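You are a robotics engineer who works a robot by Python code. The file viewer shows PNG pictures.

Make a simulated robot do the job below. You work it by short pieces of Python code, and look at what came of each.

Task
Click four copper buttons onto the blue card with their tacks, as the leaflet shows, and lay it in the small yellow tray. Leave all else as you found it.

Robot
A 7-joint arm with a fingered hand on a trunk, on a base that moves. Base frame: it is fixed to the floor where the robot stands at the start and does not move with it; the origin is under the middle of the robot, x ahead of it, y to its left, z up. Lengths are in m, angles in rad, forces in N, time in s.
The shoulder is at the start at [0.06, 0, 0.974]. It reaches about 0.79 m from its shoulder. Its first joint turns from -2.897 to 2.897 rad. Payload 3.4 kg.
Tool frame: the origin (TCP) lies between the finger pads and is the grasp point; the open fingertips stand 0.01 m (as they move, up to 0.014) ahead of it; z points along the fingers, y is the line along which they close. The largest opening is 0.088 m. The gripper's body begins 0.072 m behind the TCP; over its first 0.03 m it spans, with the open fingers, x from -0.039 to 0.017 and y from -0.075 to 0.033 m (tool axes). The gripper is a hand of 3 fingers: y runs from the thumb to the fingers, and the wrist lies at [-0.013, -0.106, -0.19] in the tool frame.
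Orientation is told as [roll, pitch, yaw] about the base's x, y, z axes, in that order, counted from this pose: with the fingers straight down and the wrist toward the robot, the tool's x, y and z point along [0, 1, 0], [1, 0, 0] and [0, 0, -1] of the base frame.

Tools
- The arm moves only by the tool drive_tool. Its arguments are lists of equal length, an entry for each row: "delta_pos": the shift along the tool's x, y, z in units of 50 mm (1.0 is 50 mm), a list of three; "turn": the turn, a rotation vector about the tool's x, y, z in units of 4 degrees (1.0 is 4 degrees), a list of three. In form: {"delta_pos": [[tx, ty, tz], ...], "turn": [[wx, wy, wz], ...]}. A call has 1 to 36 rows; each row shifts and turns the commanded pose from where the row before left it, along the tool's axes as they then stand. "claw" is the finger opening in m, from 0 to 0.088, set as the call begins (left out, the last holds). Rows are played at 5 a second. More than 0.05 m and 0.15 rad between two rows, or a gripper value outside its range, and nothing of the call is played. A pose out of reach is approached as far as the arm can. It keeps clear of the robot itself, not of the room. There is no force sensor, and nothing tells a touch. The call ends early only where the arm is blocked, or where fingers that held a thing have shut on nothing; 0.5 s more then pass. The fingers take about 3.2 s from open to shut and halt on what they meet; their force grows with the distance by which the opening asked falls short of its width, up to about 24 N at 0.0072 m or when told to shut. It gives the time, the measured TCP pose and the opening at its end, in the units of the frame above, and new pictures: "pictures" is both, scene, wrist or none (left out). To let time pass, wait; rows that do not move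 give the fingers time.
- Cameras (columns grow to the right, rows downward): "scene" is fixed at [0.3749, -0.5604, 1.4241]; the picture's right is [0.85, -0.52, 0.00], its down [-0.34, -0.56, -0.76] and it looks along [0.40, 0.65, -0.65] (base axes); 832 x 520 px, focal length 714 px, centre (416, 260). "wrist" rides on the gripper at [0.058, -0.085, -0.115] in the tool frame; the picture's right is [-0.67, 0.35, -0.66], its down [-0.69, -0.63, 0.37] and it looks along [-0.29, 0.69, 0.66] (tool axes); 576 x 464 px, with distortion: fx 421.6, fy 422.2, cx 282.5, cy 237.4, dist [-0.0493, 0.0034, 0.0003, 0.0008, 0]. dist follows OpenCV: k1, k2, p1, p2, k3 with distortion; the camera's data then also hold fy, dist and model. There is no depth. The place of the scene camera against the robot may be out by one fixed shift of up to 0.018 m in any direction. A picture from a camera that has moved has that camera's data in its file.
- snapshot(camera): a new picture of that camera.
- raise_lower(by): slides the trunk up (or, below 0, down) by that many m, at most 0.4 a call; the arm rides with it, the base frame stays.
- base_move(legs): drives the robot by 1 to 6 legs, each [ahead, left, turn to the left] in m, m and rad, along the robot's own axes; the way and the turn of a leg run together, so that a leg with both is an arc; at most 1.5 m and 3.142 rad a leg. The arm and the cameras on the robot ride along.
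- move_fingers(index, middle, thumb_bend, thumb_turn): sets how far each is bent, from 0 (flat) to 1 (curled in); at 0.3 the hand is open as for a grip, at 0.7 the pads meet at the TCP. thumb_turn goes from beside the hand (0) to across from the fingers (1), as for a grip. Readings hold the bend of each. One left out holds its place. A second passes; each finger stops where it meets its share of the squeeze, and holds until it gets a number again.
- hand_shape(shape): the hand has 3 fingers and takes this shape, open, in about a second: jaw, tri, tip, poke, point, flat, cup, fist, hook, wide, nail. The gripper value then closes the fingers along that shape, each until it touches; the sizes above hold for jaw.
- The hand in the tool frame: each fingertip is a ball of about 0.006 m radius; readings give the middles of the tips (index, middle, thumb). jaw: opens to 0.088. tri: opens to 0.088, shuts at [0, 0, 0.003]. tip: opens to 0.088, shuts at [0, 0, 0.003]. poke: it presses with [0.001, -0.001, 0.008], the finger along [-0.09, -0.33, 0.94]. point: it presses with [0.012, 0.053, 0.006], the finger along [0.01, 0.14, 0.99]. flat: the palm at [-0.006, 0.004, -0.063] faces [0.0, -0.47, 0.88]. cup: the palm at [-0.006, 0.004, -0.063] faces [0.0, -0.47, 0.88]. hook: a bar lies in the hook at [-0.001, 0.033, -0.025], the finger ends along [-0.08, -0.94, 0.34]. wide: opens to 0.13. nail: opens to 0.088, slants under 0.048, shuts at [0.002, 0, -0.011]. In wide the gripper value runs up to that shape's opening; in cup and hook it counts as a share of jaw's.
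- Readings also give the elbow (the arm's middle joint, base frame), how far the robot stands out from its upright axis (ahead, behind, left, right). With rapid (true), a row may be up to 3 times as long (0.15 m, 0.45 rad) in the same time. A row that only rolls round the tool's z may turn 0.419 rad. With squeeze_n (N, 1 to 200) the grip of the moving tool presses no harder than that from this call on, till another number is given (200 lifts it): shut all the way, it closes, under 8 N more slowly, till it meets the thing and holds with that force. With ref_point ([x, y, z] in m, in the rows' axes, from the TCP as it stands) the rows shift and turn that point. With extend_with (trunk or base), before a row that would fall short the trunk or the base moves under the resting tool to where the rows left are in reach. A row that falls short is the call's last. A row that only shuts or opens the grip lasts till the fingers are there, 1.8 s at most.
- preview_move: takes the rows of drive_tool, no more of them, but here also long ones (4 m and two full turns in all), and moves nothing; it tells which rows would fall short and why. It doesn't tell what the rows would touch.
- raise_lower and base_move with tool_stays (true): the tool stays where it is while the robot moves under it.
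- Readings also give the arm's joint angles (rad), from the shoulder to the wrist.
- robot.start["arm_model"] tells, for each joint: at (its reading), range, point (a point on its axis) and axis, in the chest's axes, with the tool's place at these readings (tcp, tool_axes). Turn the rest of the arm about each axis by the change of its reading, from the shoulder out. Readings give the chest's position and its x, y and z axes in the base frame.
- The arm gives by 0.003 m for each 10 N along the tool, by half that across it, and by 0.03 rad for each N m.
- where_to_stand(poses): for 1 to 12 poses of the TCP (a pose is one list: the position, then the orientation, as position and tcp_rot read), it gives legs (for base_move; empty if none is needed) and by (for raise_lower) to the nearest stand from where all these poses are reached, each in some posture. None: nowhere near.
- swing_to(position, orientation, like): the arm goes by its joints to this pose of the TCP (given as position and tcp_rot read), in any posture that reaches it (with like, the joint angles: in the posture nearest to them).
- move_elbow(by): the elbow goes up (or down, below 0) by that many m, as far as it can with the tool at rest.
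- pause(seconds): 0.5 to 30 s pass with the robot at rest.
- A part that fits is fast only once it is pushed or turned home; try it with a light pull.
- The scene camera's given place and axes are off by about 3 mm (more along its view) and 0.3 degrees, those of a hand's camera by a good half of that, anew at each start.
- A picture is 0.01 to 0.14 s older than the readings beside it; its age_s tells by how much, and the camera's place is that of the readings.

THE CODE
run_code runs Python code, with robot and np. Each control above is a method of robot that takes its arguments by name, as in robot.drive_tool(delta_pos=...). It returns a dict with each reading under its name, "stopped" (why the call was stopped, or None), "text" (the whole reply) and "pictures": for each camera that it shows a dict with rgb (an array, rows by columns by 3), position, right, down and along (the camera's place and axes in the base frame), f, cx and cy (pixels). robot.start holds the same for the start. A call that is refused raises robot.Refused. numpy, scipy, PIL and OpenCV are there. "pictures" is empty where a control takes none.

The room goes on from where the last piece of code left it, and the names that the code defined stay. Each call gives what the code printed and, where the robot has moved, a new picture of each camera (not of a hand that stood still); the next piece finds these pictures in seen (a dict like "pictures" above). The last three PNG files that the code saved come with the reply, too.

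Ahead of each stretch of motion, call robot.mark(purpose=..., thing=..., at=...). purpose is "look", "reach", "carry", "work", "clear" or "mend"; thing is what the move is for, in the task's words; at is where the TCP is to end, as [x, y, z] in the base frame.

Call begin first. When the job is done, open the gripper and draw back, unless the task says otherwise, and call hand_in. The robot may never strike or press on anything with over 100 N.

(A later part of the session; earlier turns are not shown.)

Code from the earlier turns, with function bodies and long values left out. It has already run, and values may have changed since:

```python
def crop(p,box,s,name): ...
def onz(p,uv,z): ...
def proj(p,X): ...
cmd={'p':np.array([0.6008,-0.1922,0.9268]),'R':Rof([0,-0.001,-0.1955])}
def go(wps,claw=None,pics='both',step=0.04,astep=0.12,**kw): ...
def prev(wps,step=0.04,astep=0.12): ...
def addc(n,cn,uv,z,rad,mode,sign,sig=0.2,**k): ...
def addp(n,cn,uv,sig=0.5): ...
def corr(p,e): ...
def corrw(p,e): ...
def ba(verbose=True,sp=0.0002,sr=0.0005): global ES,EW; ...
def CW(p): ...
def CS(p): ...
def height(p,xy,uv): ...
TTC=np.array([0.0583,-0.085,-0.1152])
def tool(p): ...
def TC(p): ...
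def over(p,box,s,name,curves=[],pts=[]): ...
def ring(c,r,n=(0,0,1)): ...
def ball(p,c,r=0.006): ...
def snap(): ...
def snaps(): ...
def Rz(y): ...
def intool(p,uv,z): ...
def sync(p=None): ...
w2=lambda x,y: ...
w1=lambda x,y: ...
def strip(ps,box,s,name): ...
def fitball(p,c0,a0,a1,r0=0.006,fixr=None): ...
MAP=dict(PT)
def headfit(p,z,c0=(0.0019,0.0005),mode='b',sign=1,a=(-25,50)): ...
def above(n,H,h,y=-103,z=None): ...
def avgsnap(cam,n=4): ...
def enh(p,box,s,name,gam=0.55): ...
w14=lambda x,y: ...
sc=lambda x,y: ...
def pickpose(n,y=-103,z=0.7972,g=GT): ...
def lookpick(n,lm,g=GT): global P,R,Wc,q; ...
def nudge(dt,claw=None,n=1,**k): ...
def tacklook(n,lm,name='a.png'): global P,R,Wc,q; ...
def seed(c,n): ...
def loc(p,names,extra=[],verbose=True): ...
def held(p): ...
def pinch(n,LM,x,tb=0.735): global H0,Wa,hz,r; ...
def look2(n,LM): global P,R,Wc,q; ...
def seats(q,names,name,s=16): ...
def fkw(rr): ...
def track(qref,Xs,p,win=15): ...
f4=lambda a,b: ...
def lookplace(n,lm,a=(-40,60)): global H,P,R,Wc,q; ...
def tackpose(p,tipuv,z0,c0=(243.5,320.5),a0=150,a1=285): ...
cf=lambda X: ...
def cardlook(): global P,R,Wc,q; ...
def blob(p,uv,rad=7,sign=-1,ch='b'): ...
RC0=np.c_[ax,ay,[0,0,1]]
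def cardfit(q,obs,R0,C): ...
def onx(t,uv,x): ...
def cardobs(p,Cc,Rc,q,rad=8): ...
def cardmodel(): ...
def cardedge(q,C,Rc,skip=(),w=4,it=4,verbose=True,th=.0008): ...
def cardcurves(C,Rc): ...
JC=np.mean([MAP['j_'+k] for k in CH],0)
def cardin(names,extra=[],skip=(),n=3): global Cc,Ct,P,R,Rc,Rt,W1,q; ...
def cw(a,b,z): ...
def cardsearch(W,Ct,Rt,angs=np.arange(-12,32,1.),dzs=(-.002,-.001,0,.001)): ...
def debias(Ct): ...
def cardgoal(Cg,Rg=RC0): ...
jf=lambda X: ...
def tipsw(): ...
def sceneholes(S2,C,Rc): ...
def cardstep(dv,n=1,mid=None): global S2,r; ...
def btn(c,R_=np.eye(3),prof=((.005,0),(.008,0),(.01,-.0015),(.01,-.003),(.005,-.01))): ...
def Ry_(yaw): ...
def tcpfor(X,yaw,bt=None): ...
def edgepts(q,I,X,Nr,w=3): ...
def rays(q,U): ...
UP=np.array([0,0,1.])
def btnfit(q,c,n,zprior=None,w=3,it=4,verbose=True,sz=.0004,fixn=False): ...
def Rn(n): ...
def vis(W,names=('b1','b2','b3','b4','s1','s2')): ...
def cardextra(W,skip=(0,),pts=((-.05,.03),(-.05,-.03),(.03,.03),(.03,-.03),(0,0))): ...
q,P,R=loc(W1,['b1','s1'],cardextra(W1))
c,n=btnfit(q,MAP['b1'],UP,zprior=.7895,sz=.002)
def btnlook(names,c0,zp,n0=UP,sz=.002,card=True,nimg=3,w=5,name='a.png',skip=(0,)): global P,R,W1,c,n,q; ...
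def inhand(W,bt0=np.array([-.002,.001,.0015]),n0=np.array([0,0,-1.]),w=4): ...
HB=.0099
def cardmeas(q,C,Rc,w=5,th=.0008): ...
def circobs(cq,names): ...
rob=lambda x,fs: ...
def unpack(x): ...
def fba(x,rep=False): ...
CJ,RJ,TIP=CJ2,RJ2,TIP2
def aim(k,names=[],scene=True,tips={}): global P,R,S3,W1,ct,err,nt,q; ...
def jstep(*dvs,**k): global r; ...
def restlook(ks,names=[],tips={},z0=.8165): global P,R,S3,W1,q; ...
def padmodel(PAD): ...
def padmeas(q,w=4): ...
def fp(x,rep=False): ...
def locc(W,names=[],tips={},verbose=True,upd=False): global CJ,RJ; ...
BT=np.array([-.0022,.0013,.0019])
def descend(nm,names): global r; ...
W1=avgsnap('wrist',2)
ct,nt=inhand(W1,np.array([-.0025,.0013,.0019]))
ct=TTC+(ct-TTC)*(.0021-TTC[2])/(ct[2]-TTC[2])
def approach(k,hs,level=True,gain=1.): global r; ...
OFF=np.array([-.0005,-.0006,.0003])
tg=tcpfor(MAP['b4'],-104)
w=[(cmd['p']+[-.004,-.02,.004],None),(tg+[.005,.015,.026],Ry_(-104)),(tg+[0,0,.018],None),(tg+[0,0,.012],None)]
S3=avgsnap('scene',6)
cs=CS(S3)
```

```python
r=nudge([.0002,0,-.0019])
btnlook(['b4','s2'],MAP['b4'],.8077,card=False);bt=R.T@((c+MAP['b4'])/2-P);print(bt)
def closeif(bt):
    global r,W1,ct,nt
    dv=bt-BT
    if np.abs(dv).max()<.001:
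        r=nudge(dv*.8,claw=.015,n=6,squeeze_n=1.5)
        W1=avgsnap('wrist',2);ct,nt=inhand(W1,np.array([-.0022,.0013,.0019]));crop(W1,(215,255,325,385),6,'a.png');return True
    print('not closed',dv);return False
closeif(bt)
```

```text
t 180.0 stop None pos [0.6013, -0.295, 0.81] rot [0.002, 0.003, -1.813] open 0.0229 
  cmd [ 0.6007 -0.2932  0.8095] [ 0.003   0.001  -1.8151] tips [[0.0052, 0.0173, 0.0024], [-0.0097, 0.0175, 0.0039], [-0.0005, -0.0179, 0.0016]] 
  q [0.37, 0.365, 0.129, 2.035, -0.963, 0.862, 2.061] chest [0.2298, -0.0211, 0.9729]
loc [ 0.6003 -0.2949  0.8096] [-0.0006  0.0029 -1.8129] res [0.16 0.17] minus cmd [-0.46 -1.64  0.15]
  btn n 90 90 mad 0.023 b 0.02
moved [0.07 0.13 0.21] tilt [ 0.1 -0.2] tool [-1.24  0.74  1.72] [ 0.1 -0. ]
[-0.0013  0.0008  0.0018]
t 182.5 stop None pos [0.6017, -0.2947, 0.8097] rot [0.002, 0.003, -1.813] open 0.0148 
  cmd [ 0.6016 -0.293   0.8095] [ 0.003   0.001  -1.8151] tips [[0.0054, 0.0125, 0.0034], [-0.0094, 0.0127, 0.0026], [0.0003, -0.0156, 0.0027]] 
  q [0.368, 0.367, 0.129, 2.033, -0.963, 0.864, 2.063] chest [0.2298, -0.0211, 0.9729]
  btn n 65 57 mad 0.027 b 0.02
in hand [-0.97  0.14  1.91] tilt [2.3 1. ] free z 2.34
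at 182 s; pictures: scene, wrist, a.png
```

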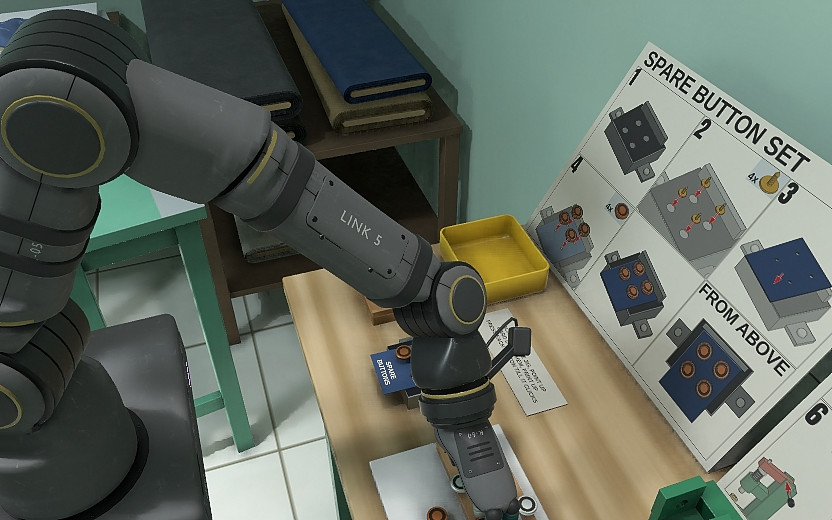

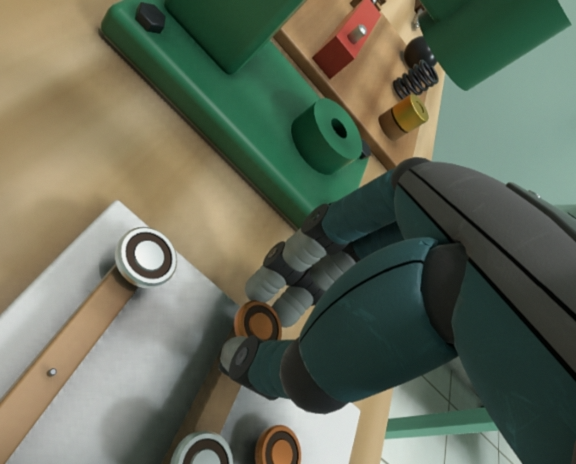

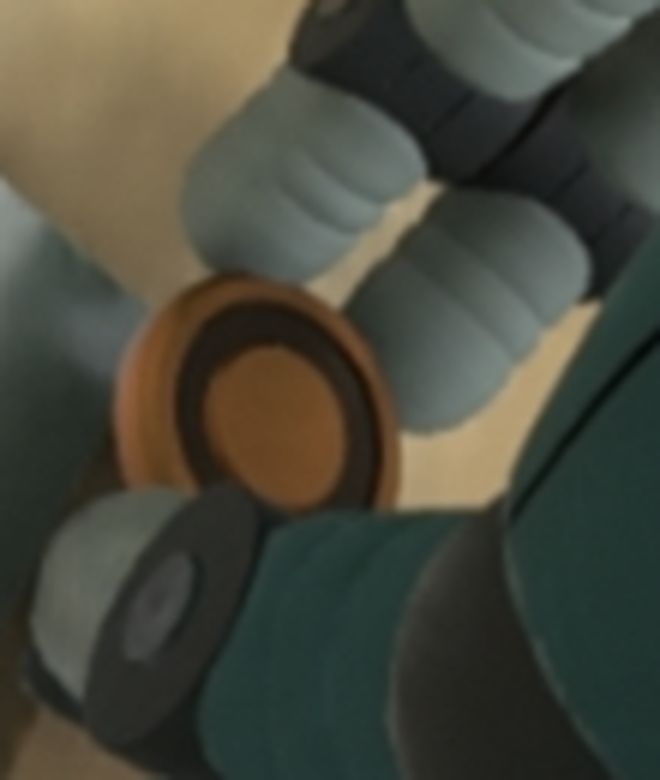

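```python
def setz(names,zface):
    global ct,q,P,R,W1,nt
    W1=avgsnap('wrist',3);q,P,R=loc(W1,names);ct,nt=inhand(W1,ct,nt)
    X=onz(q,proj(q,P+R@ct),zface);ct=R.T@(X-P);print('ct',ct)
setz(['s2','b3'],.8079)
def carry(k,yaw):
    global r
    Ra=Ry_(yaw);Ra=Rn(Ra@nt).T@Ra
    tg=TIP[k]+[0,0,HB+.004]-Ra@ct-OFF
    robot.mark(purpose='carry',thing='copper button',at=list(tg-[0,0,.008]))
    p0=cmd['p'].copy();hz=tg[2]+.007
    m0=p0*.95+tg*.05;m0[2]=hz-.008;m1=p0*.8+tg*.2;m1[2]=hz;m2=p0*.06+tg*.94;m2[2]=hz
    r=go([(p0+[0,0,.005],None),(p0+[0,0,.013],None),(m0,None,.015),(m1,None),(m2,Ra,.035),(tg+[0,0,.003],None),(tg,None)],pics=None)
OFF=np.array([-.0005,.0003,0.0006])
carry('fr',-129)
aim('fr',['s2','s1','b3'],scene=False)
```

```text
loc [ 0.6005 -0.2945  0.8093] [-0.0011  0.0026 -1.8127] res [0.12 0.09] minus cmd [-1.02 -1.54 -0.22]
  btn n 65 57 mad 0.027 b 0.02
in hand [-0.97  0.14  1.92] tilt [2.3 1.1] free z 2.38
ct [-0.0007 -0.0002  0.0014]
t 185.3 stop None pos [0.6666, -0.1123, 0.8261] rot [0.036, -0.024, -2.251] open 0.0133 
  cmd [ 0.6653 -0.111   0.8256] [ 0.0407 -0.0184 -2.2518] tips [[0.0054, 0.0125, 0.0034], [-0.0088, 0.0132, 0.0036], [0.0003, -0.0156, 0.0027]] 
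  q [0.003, 0.571, 0.304, 1.686, -0.646, 1.454, 2.621] chest [0.23, -0.0208, 0.9724]
  btn n 65 55 mad 0.03 b 0.06
in hand [-0.56 -0.94  1.41] tilt [ 1.1 -0.6] free z 2.36
  card [ 0 13  0  9] [0.19, -0.01] pad [34  5  0 11] [0.0, -0.63, -0.06] [-0.   -0.13 -0.01  0.13 -0.01  0.06] 
  corr [ 0.2  1.5 -0.3  1.9 -0.8 -0.6] card shift [0.15 0.02] -0.02
locc [ 0.6658 -0.1102  0.8262] minus cmd [0.48 0.8  0.65]
bottom - tip (jig axes) [1.28 0.91 4.04] tilt [0.  2.1]
at 185 s; pictures: scene, wrist, a.png, b.png
```

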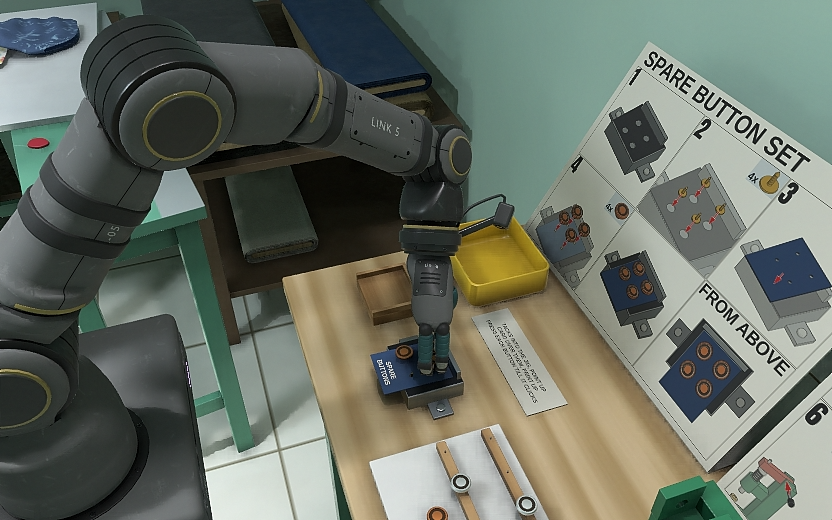

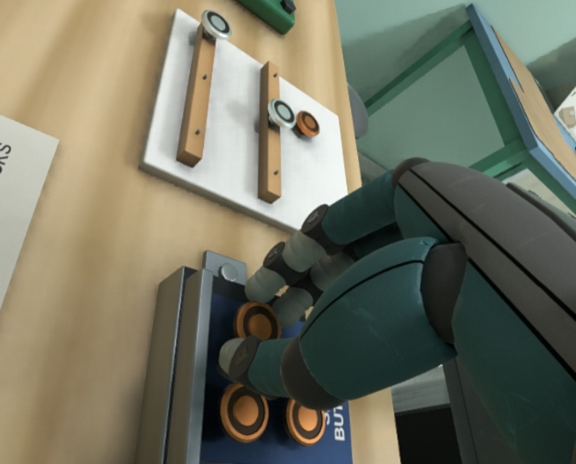

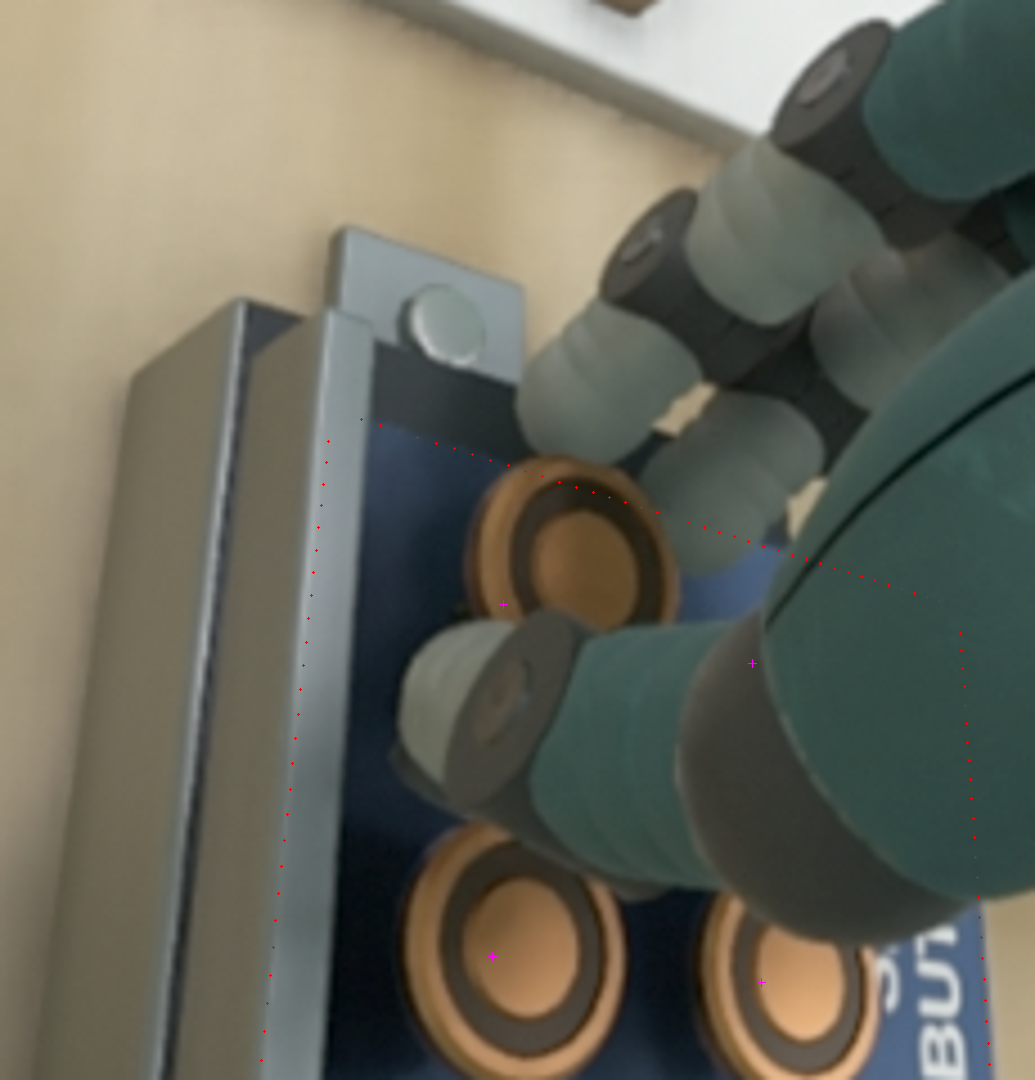

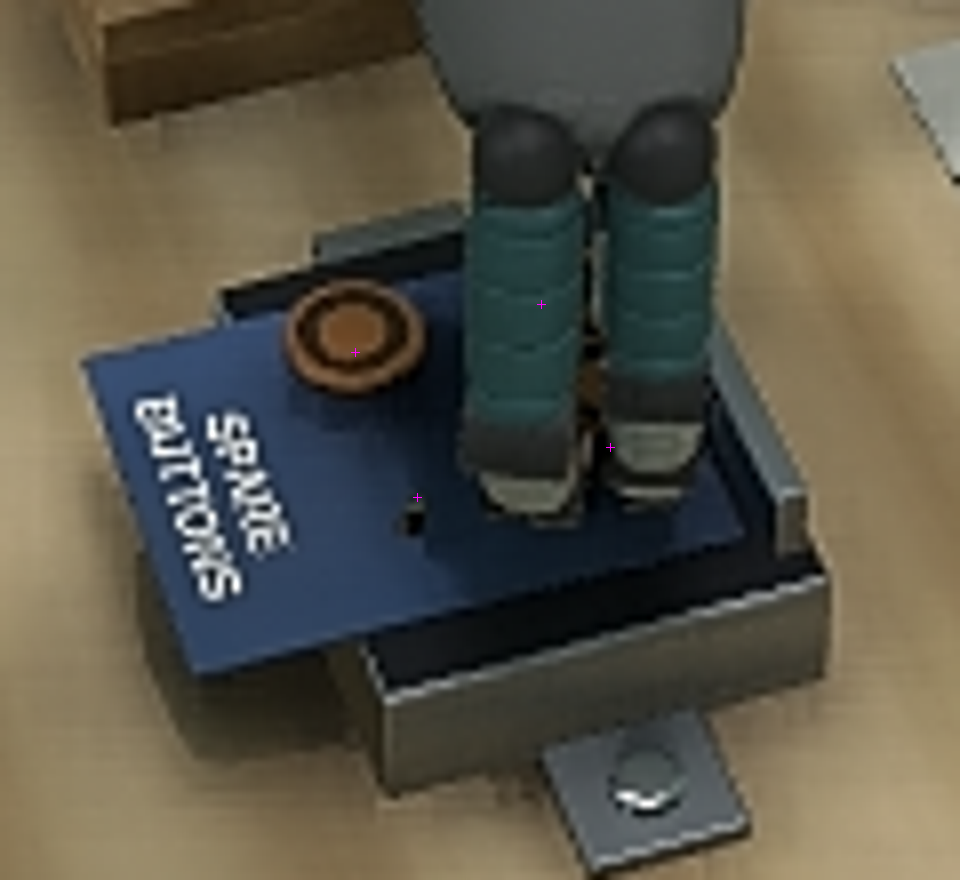

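```python
for k in ('fl','nl'):
    c_,n_=btnfit(q,MAP['b_'+k],UP,zprior=MAP['b_'+k][2],sz=.0001,w=3,it=4);print(k,jf(c_)-np.r_[jf(TIP[k])[:2],0],np.degrees(n_@RC0)[:2].round(1))
ct=TTC+(ct-TTC)*(.0019-TTC[2])/(ct[2]-TTC[2])
approach('fr',[2.3,1.1])
aim('fr',['s2','s1','b3'],scene=False);print([jf(x) for x in tipsw()])
```

```text
btn n 82 69 mad 0.026 b 0.01
fl [ 0.02 -0.1  12.06] [0.6 0.1]
  btn n 69 56 mad 0.034 b 0.0
nl [-0.7  -0.05 11.92] [0.4 0.4]
t 186.0 stop None pos [0.6635, -0.1136, 0.8237] rot [0.023, 0.01, -2.249] open 0.0133 
  cmd [ 0.6642 -0.1119  0.8231] [ 0.0249  0.0139 -2.2518] tips [[0.0054, 0.0125, 0.0034], [-0.0088, 0.0132, 0.0036], [0.0003, -0.0156, 0.0027]] 
  q [0.024, 0.555, 0.307, 1.703, -0.625, 1.422, 2.601] chest [0.23, -0.0208, 0.9724]
  btn n 67 56 mad 0.039 b 0.05
in hand [-0.8  -0.54  1.91] tilt [ 1.5 -0.4] free z 2.7
  card [ 0 13  0  8] [0.18, 0.12] pad [34  4  0 11] [0.13, -0.26, -0.29] [-0.03 -0.07  0.05  0.09  0.02  0.05] 
  corr [ 1.3  1.6 -0.6  1.9 -1.1 -1.6] card shift [0.19 0.07] -0.04
locc [ 0.6646 -0.1107  0.8246] minus cmd [0.36 1.22 1.43]
bottom - tip (jig axes) [-0.21  0.4   1.86] tilt [ 0.  -0.3]
[array([ 13.77, -29.08,  16.63]), array([  0.79, -23.3 ,  16.1 ]), array([21.87, -1.7 , 17.54])]
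at 186 s; pictures: scene, wrist, a.png, b.png
```

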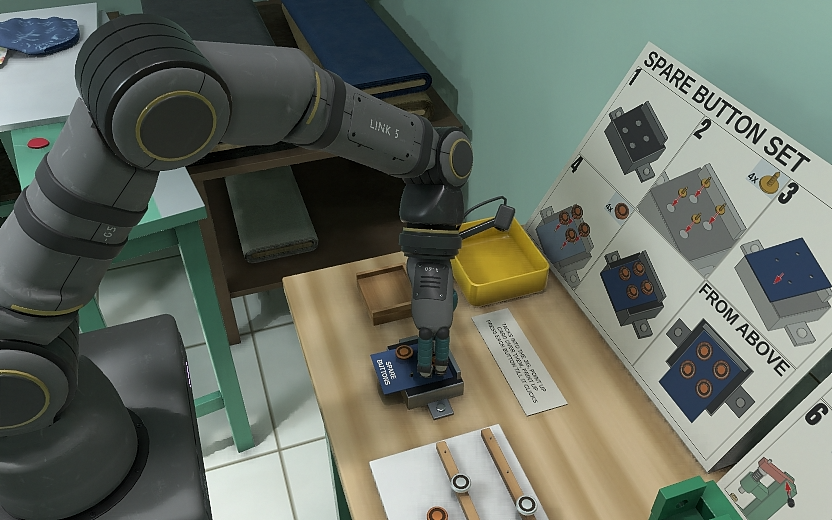

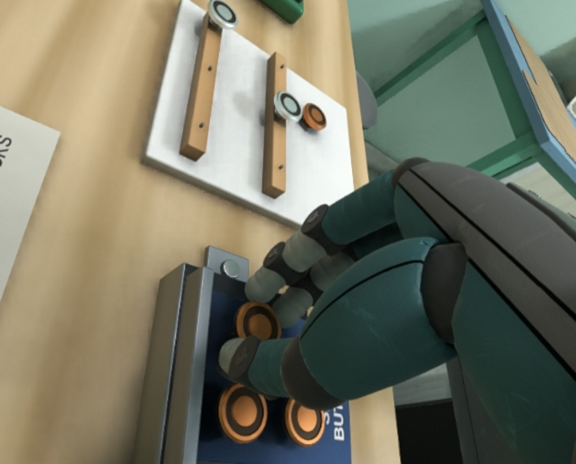

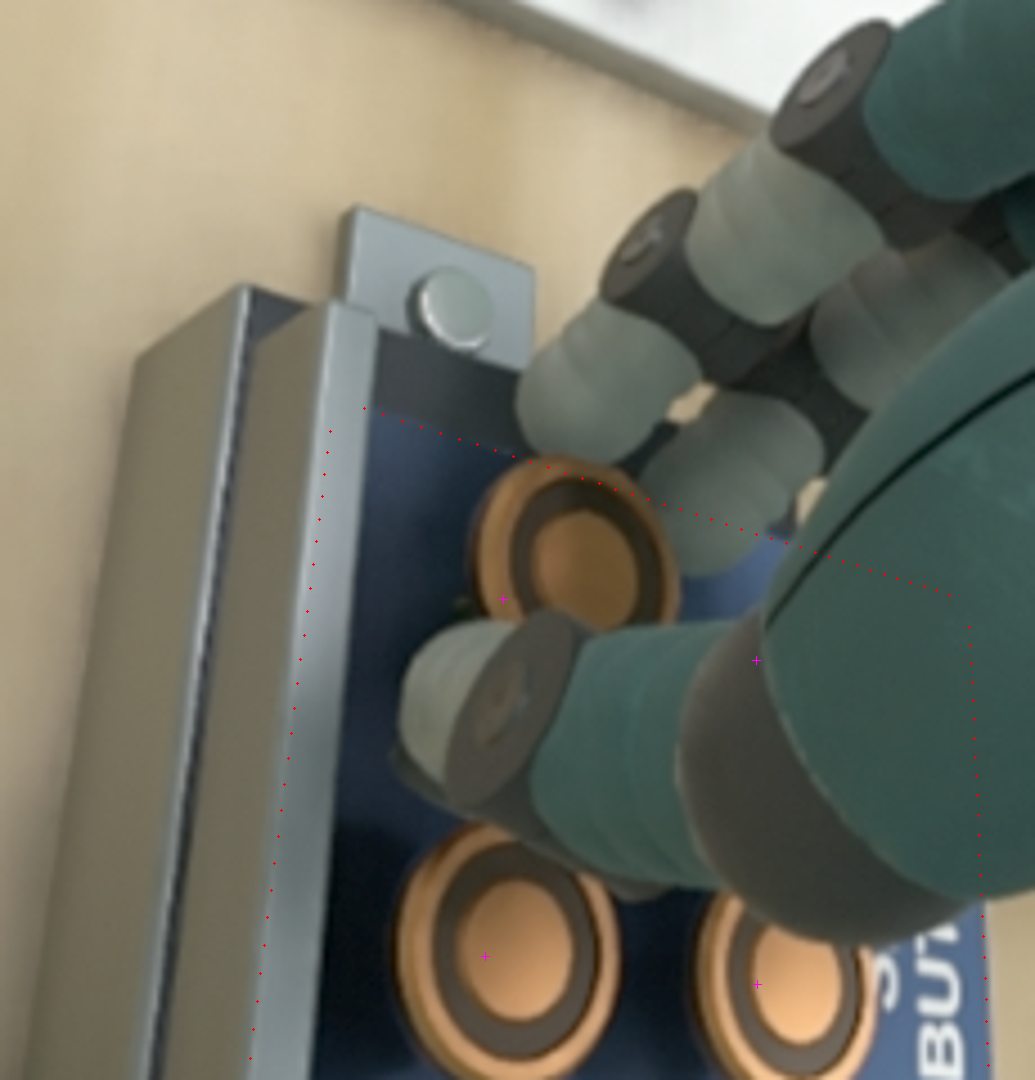

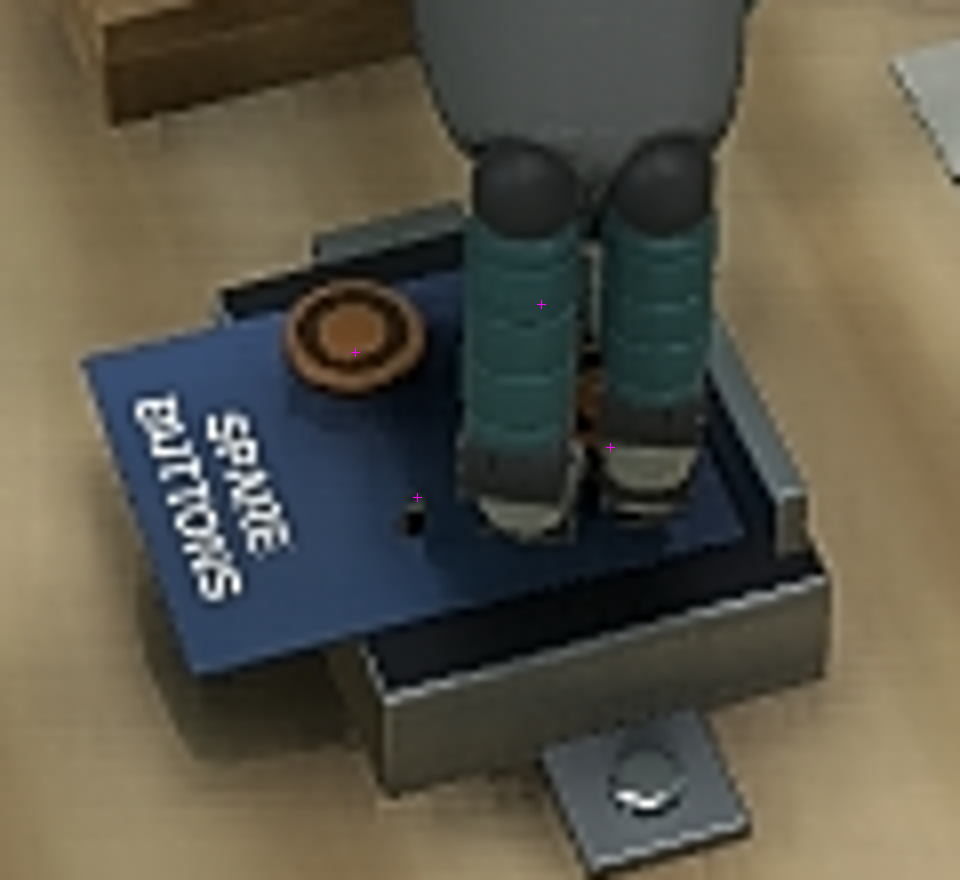

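```python
approach('fr',[-.6,-3.3],level=False)
aim('fr',['s2','s1','b3'],scene=False);print([jf(x) for x in tipsw()])
```

```text
t 186.8 stop None pos [0.6638, -0.113, 0.8181] rot [0.023, 0.01, -2.249] open 0.0133 
  cmd [ 0.6643 -0.1124  0.818 ] [ 0.0249  0.0139 -2.2518] tips [[0.0054, 0.0125, 0.0034], [-0.0088, 0.0132, 0.0036], [0.0003, -0.0156, 0.0027]] 
  q [0.023, 0.567, 0.304, 1.705, -0.63, 1.41, 2.606] chest [0.23, -0.0208, 0.9724]
  btn n 67 56 mad 0.033 b 0.05
in hand [-0.85 -0.54  1.92] tilt [ 1.9 -0.3] free z 2.65
  card [ 0 13  0  5] [1.02, -0.04] pad [34  2  0  9] [0.07, 1.41, -0.27] [ 0.04 -0.   -0.01 -0.01 -0.04  0.04] 
  corr [ 0.7  1.4 -0.4  1.9 -0.6 -0.7] card shift [ 0.17 -0.04] -0.09
locc [ 0.6645 -0.1122  0.8185] minus cmd [0.2  0.2  0.54]
bottom - tip (jig axes) [-0.06 -0.96 -4.2 ] tilt [ 0.4 -0.6]
[array([ 14.01, -30.51,  10.58]), array([  1.04, -24.71,  10.05]), array([22.15, -3.14, 11.49])]
at 187 s; pictures: scene, wrist, a.png, b.png
```

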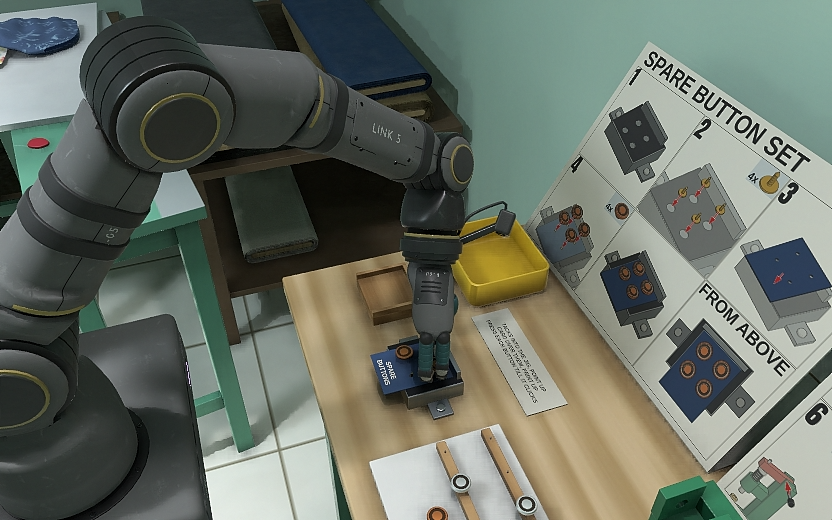

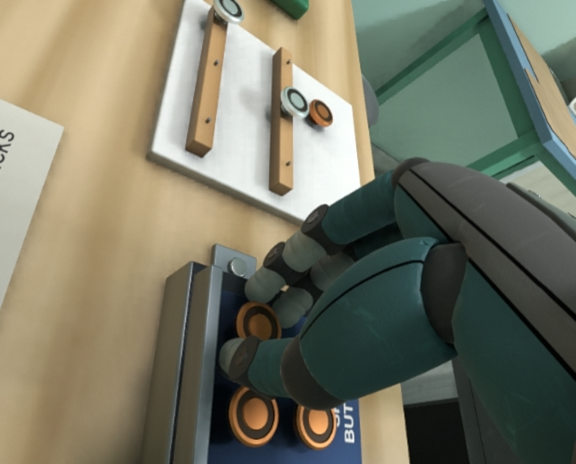

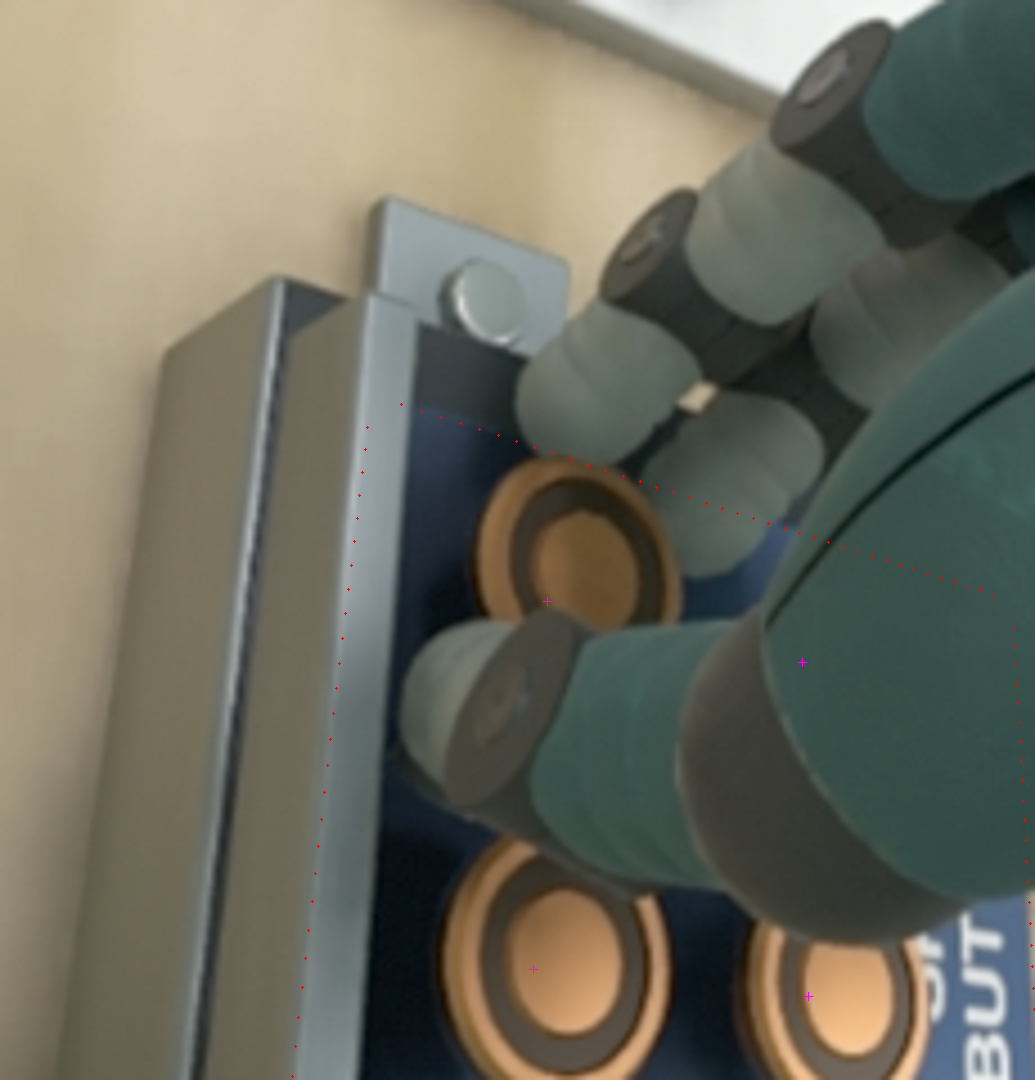

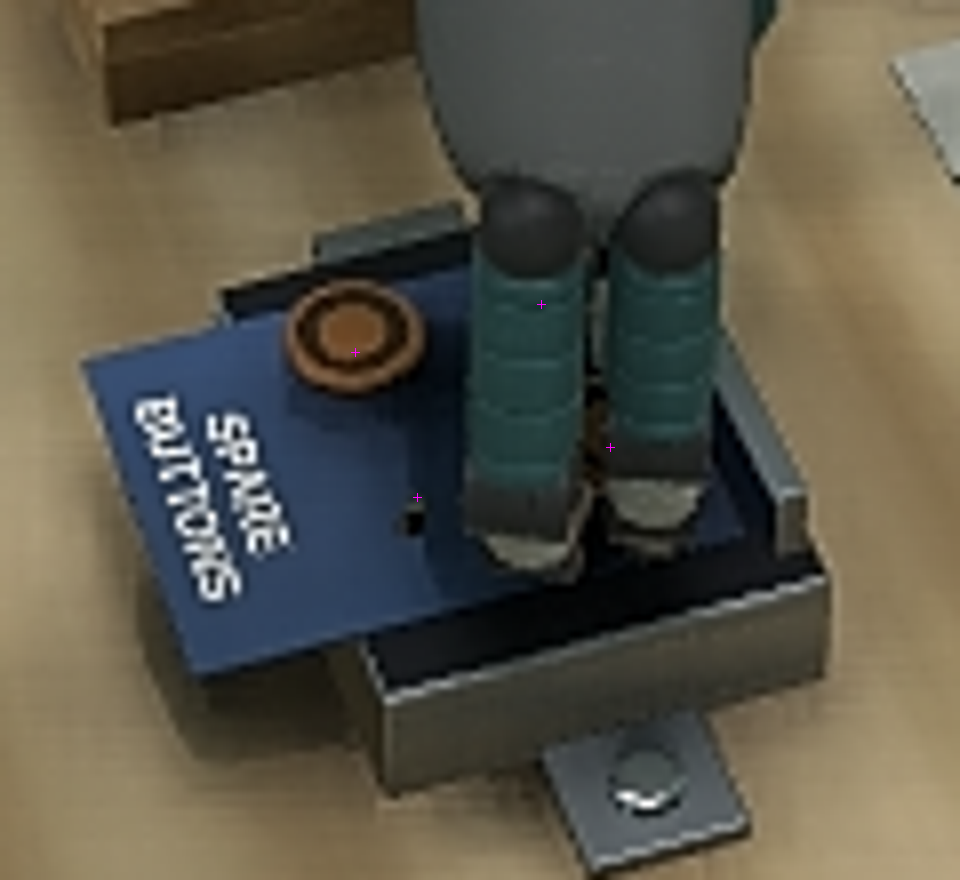

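```python
robot.mark(purpose='clear',thing='copper button',at=list(cmd['p']+[0,0,.016]))
jstep([0,.5,0],[0,.5,0],[0,.5,0],[0,.5,5],[0,.5,16],claw=.022,squeeze_n=8)
o=restlook(['fr','fl','nl'],['s2','s1','b3'],z0=.8153)
def fixz(ks,z=.0120):
    for k in ks:
        c_,n_=btnfit(q,np.r_[TIP[k][:2],JC[2]+z],UP,zprior=JC[2]+z,sz=.0001,w=4,it=4,verbose=False);print(k,jf(c_)-np.r_[jf(TIP[k])[:2],0],np.degrees(n_@RC0)[:2].round(1))
fixz(['fr','fl','nl'])
```

```text
t 188.9 stop None pos [0.6643, -0.112, 0.8345] rot [0.023, 0.01, -2.249] open 0.0194 
  cmd [ 0.6644 -0.1119  0.834 ] [ 0.0249  0.0139 -2.2518] tips [[0.0047, 0.0169, 0.0039], [-0.0087, 0.0177, 0.0033], [-0.0004, -0.0175, 0.0033]] 
  q [0.021, 0.534, 0.305, 1.698, -0.614, 1.443, 2.587] chest [0.23, -0.0208, 0.9724]
  card [ 0 10  0 22] [0.22, 0.1] pad [35  2  0 22] [0.01, -0.65, 0.04] [ 0.03  0.04 -0.05  0.02 -0.02  0.03] 
  corr [ 0.4  0.1 -0.8  2.  -1.  -0.1] card shift [0.16 0.06] 0.05
locc [ 0.6644 -0.1102  0.8342] minus cmd [0.01 1.71 0.28]
  btn n 79 57 mad 0.029 b 0.03
fr wrist [ 0.11 -0.44 13.32] tilt [ 0.1 -0.5]
  btn n 25 26 mad 0.12 b 0.23
fr two cams [-0.87 -0.89 11.93] [0.0001, 0.0001]
  btn n 90 78 mad 0.034 b 0.01
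fl wrist [ 0.25  0.35 12.73] tilt [ 0.3 -0.5]
fl fail
  btn n 83 55 mad 0.031 b 0.01
nl wrist [-0.24  0.08 12.4 ] tilt [-0.1  0.3]
  btn n 90 77 mad 0.09 b 0.13
nl two cams [-0.42 -0.06 12.03] [0.0001, 0.0001]
fr [-0.72 -0.95 12.01] [ 0.9 -0.3]
fl [-0.18  0.26 12.05] [ 0.8 -0.5]
nl [-0.56  0.04 12.02] [0.2 0.2]
at 189 s; pictures: scene, wrist, a.png, b.png
```

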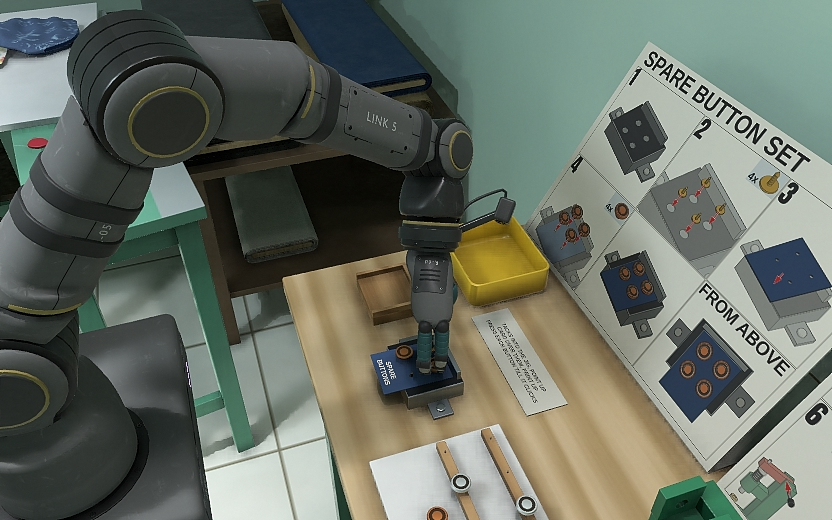

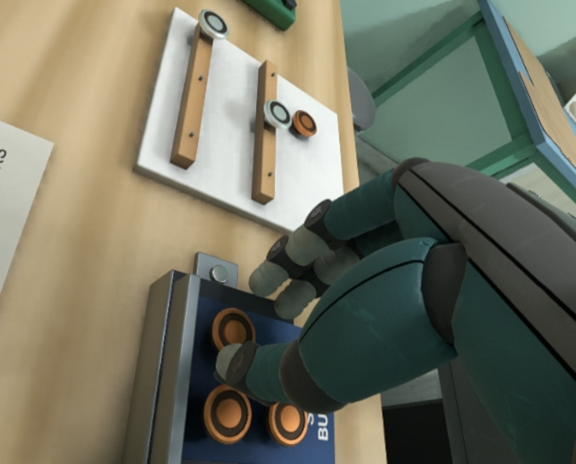

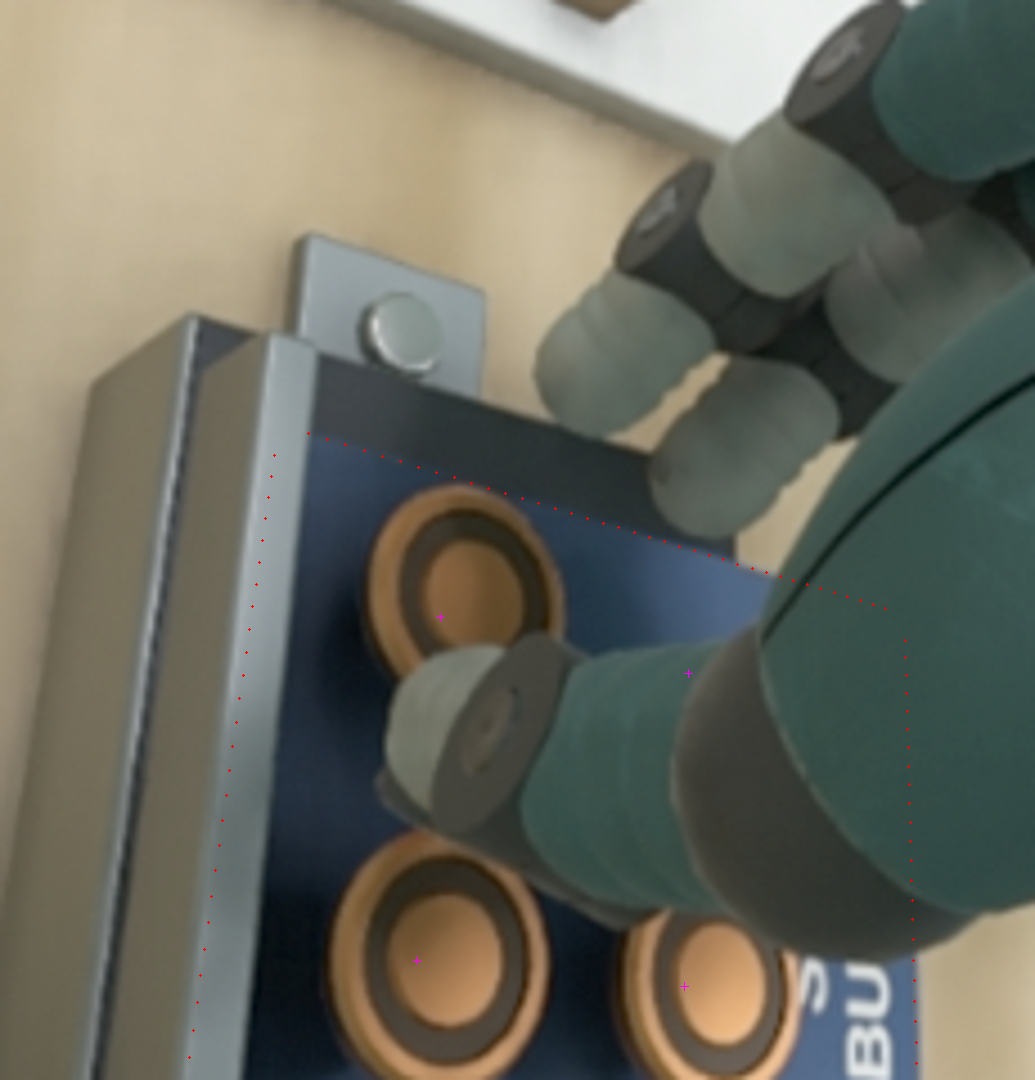

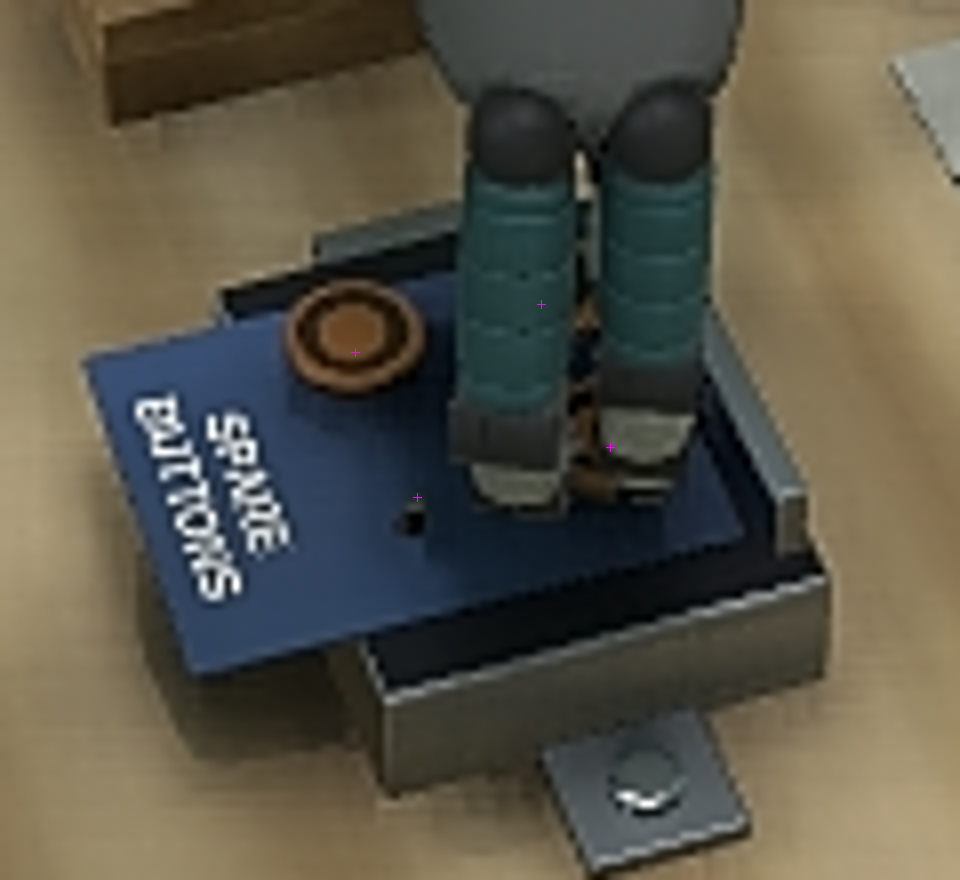

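```python
for k,v in {'fr':(-.75,-.9),'fl':(-.1,.1),'nl':(-.5,0)}.items():MAP['b_'+k]=np.r_[(TIP[k]+RC0@np.r_[v,0]*1e-3)[:2],JC[2]+.012]
OFF=np.array([-.0002,-.0014,.0005])
tg=tcpfor(MAP['b3'],-104)
robot.mark(purpose='reach',thing='copper button',at=list(tg))
w=[(cmd['p']+[-.01,-.018,.002],None),(tg+[.005,.008,.034],Ry_(-104),.035),(tg+[0,0,.022],None),(tg+[0,0,.012],None)]
prev(w+[(tg,None)])
r=go(w,pics=None,claw=.025)
btnlook(['b3','s2','s1'],MAP['b3'],.7976,card=False);print('map tool',R.T@(MAP['b3']-P))
```

```text
8 every row is in reach
fingertips at the last pose, as now bent (base frame): [[0.574, -0.275, 0.795], [0.561, -0.272, 0.795], [0.578, -0.24, 0.796]]
t 190.7 stop None pos [0.574, -0.2573, 0.8108] rot [-0.001, 0.002, -1.814] open 0.0222 
  cmd [ 0.5745 -0.2561  0.811 ] [ 0.003   0.001  -1.8151] tips [[0.0055, 0.0176, 0.0036], [-0.0094, 0.0174, 0.0043], [-0.0006, -0.0194, 0.0031]] 
  q [0.302, 0.246, 0.127, 2.206, -0.955, 0.862, 2.15] chest [0.2298, -0.021, 0.9724]
loc [ 0.5732 -0.2563  0.8112] [-0.0003  0.0019 -1.8155] res [0.1  0.08 0.08] minus cmd [-1.34 -0.23  0.15]
  btn n 90 72 mad 0.024 b 0.02
moved [-0.14 -0.12 -0.25] tilt [ 0.5 -0.1] tool [-0.9   2.33 13.8 ] [ 0.5 -0.2]
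map tool [-0.0008  0.0022  0.0135]
at 191 s; pictures: scene, wrist, a.png
```

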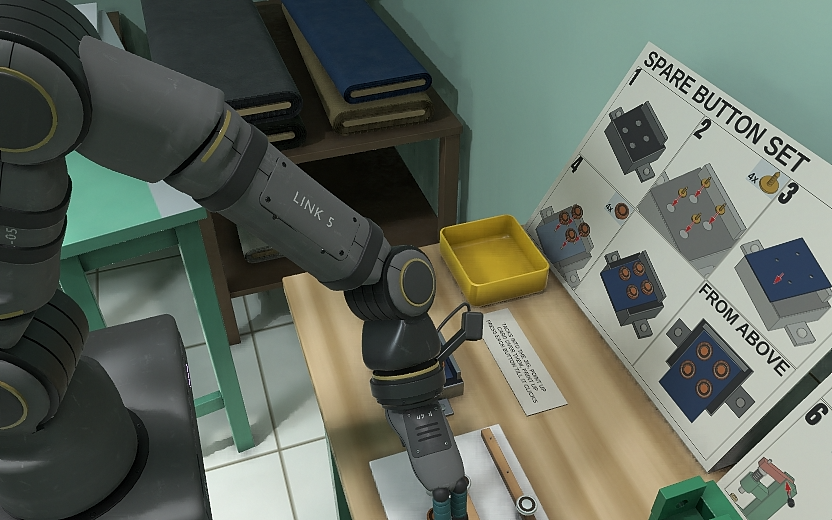

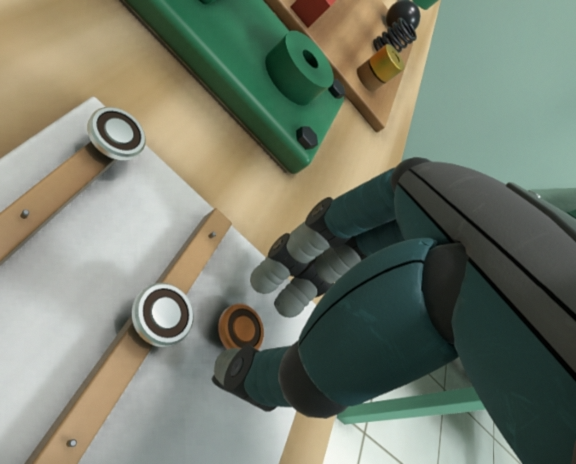

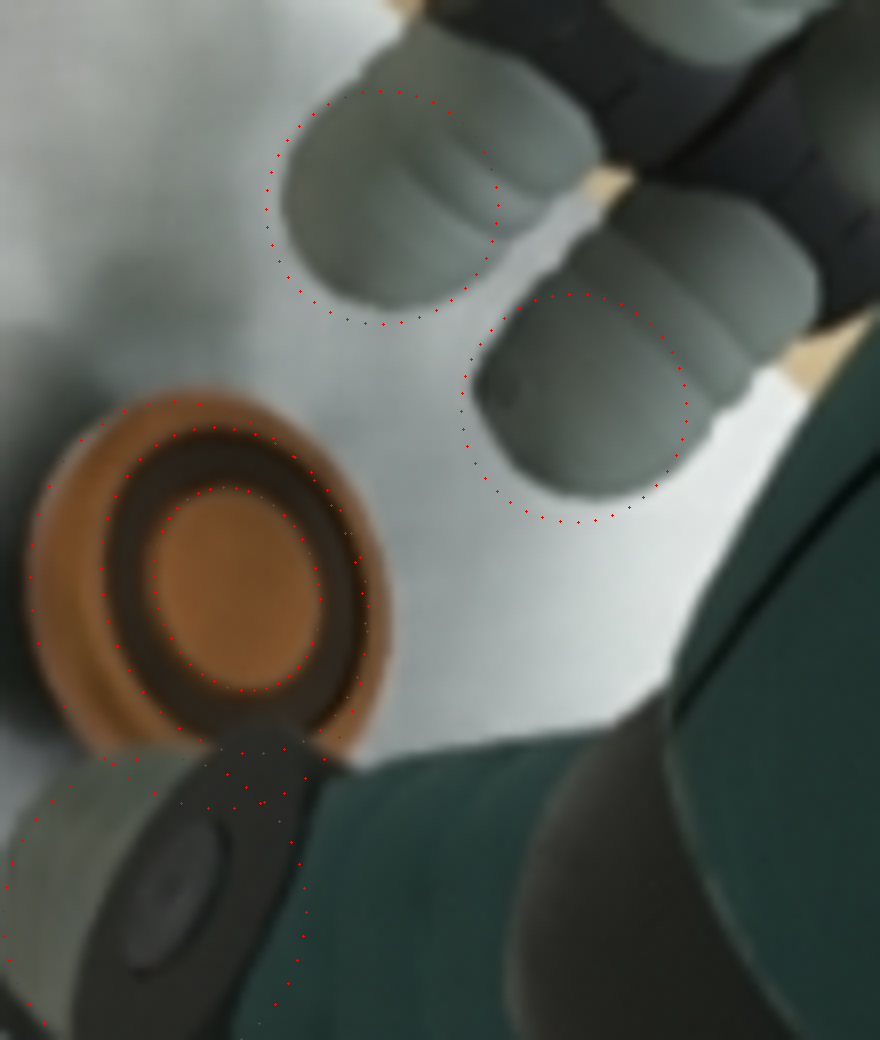

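```python
BT=np.array([-.0018,.0010,.0019])
descend('b3',['b3','s2','s1'])
ok=closeif(R.T@((c+MAP['b3'])/2-P))
if ok:setz(['s1','s2'],.7977)
```

```text
t 191.4 stop None pos [0.5731, -0.2579, 0.7998] rot [-0.001, 0.002, -1.814] open 0.0222 
  cmd [ 0.5752 -0.2575  0.7992] [ 0.003   0.001  -1.8151] tips [[0.0055, 0.0176, 0.0036], [-0.0094, 0.0174, 0.0043], [-0.0006, -0.0194, 0.0031]] 
  q [0.297, 0.281, 0.12, 2.204, -0.983, 0.843, 2.187] chest [0.2298, -0.021, 0.9724]
loc [ 0.5741 -0.2572  0.8   ] [ 0.0002  0.0016 -1.8155] res [0.15 0.14 0.11] minus cmd [-1.1   0.32  0.75]
  btn n 90 90 mad 0.024 b 0.02
moved [0.26 0.25 0.36] tilt [ 0.1 -0.1] tool [-1.7   1.21  2.01] [ 0.1 -0. ]
map tool [-1.89  1.51  2.38]
t 193.8 stop None pos [0.5748, -0.2587, 0.7983] rot [0.001, 0.0, -1.816] open 0.0141 
  cmd [ 0.5751 -0.2578  0.799 ] [ 0.003   0.001  -1.8151] tips [[0.0049, 0.0134, 0.0045], [-0.0095, 0.0154, 0.003], [-0.0004, -0.0138, 0.0027]] 
  q [0.297, 0.281, 0.119, 2.206, -0.986, 0.841, 2.19] chest [0.2297, -0.021, 0.9725]
  btn n 59 52 mad 0.031 b 0.02
in hand [-2.2   1.28  1.89] tilt [0.8 0.1] free z 0.28
loc [ 0.5734 -0.2575  0.7989] [ 0.0013  0.0007 -1.8163] res [0.05 0.09] minus cmd [-1.72  0.3  -0.1 ]
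  btn n 59 52 mad 0.03 b 0.02
in hand [-2.19  1.27  1.87] tilt [0.9 0.1] free z -0.01
ct [-0.0018  0.0008  0.0012]
at 194 s; pictures: scene, wrist, a.png
```

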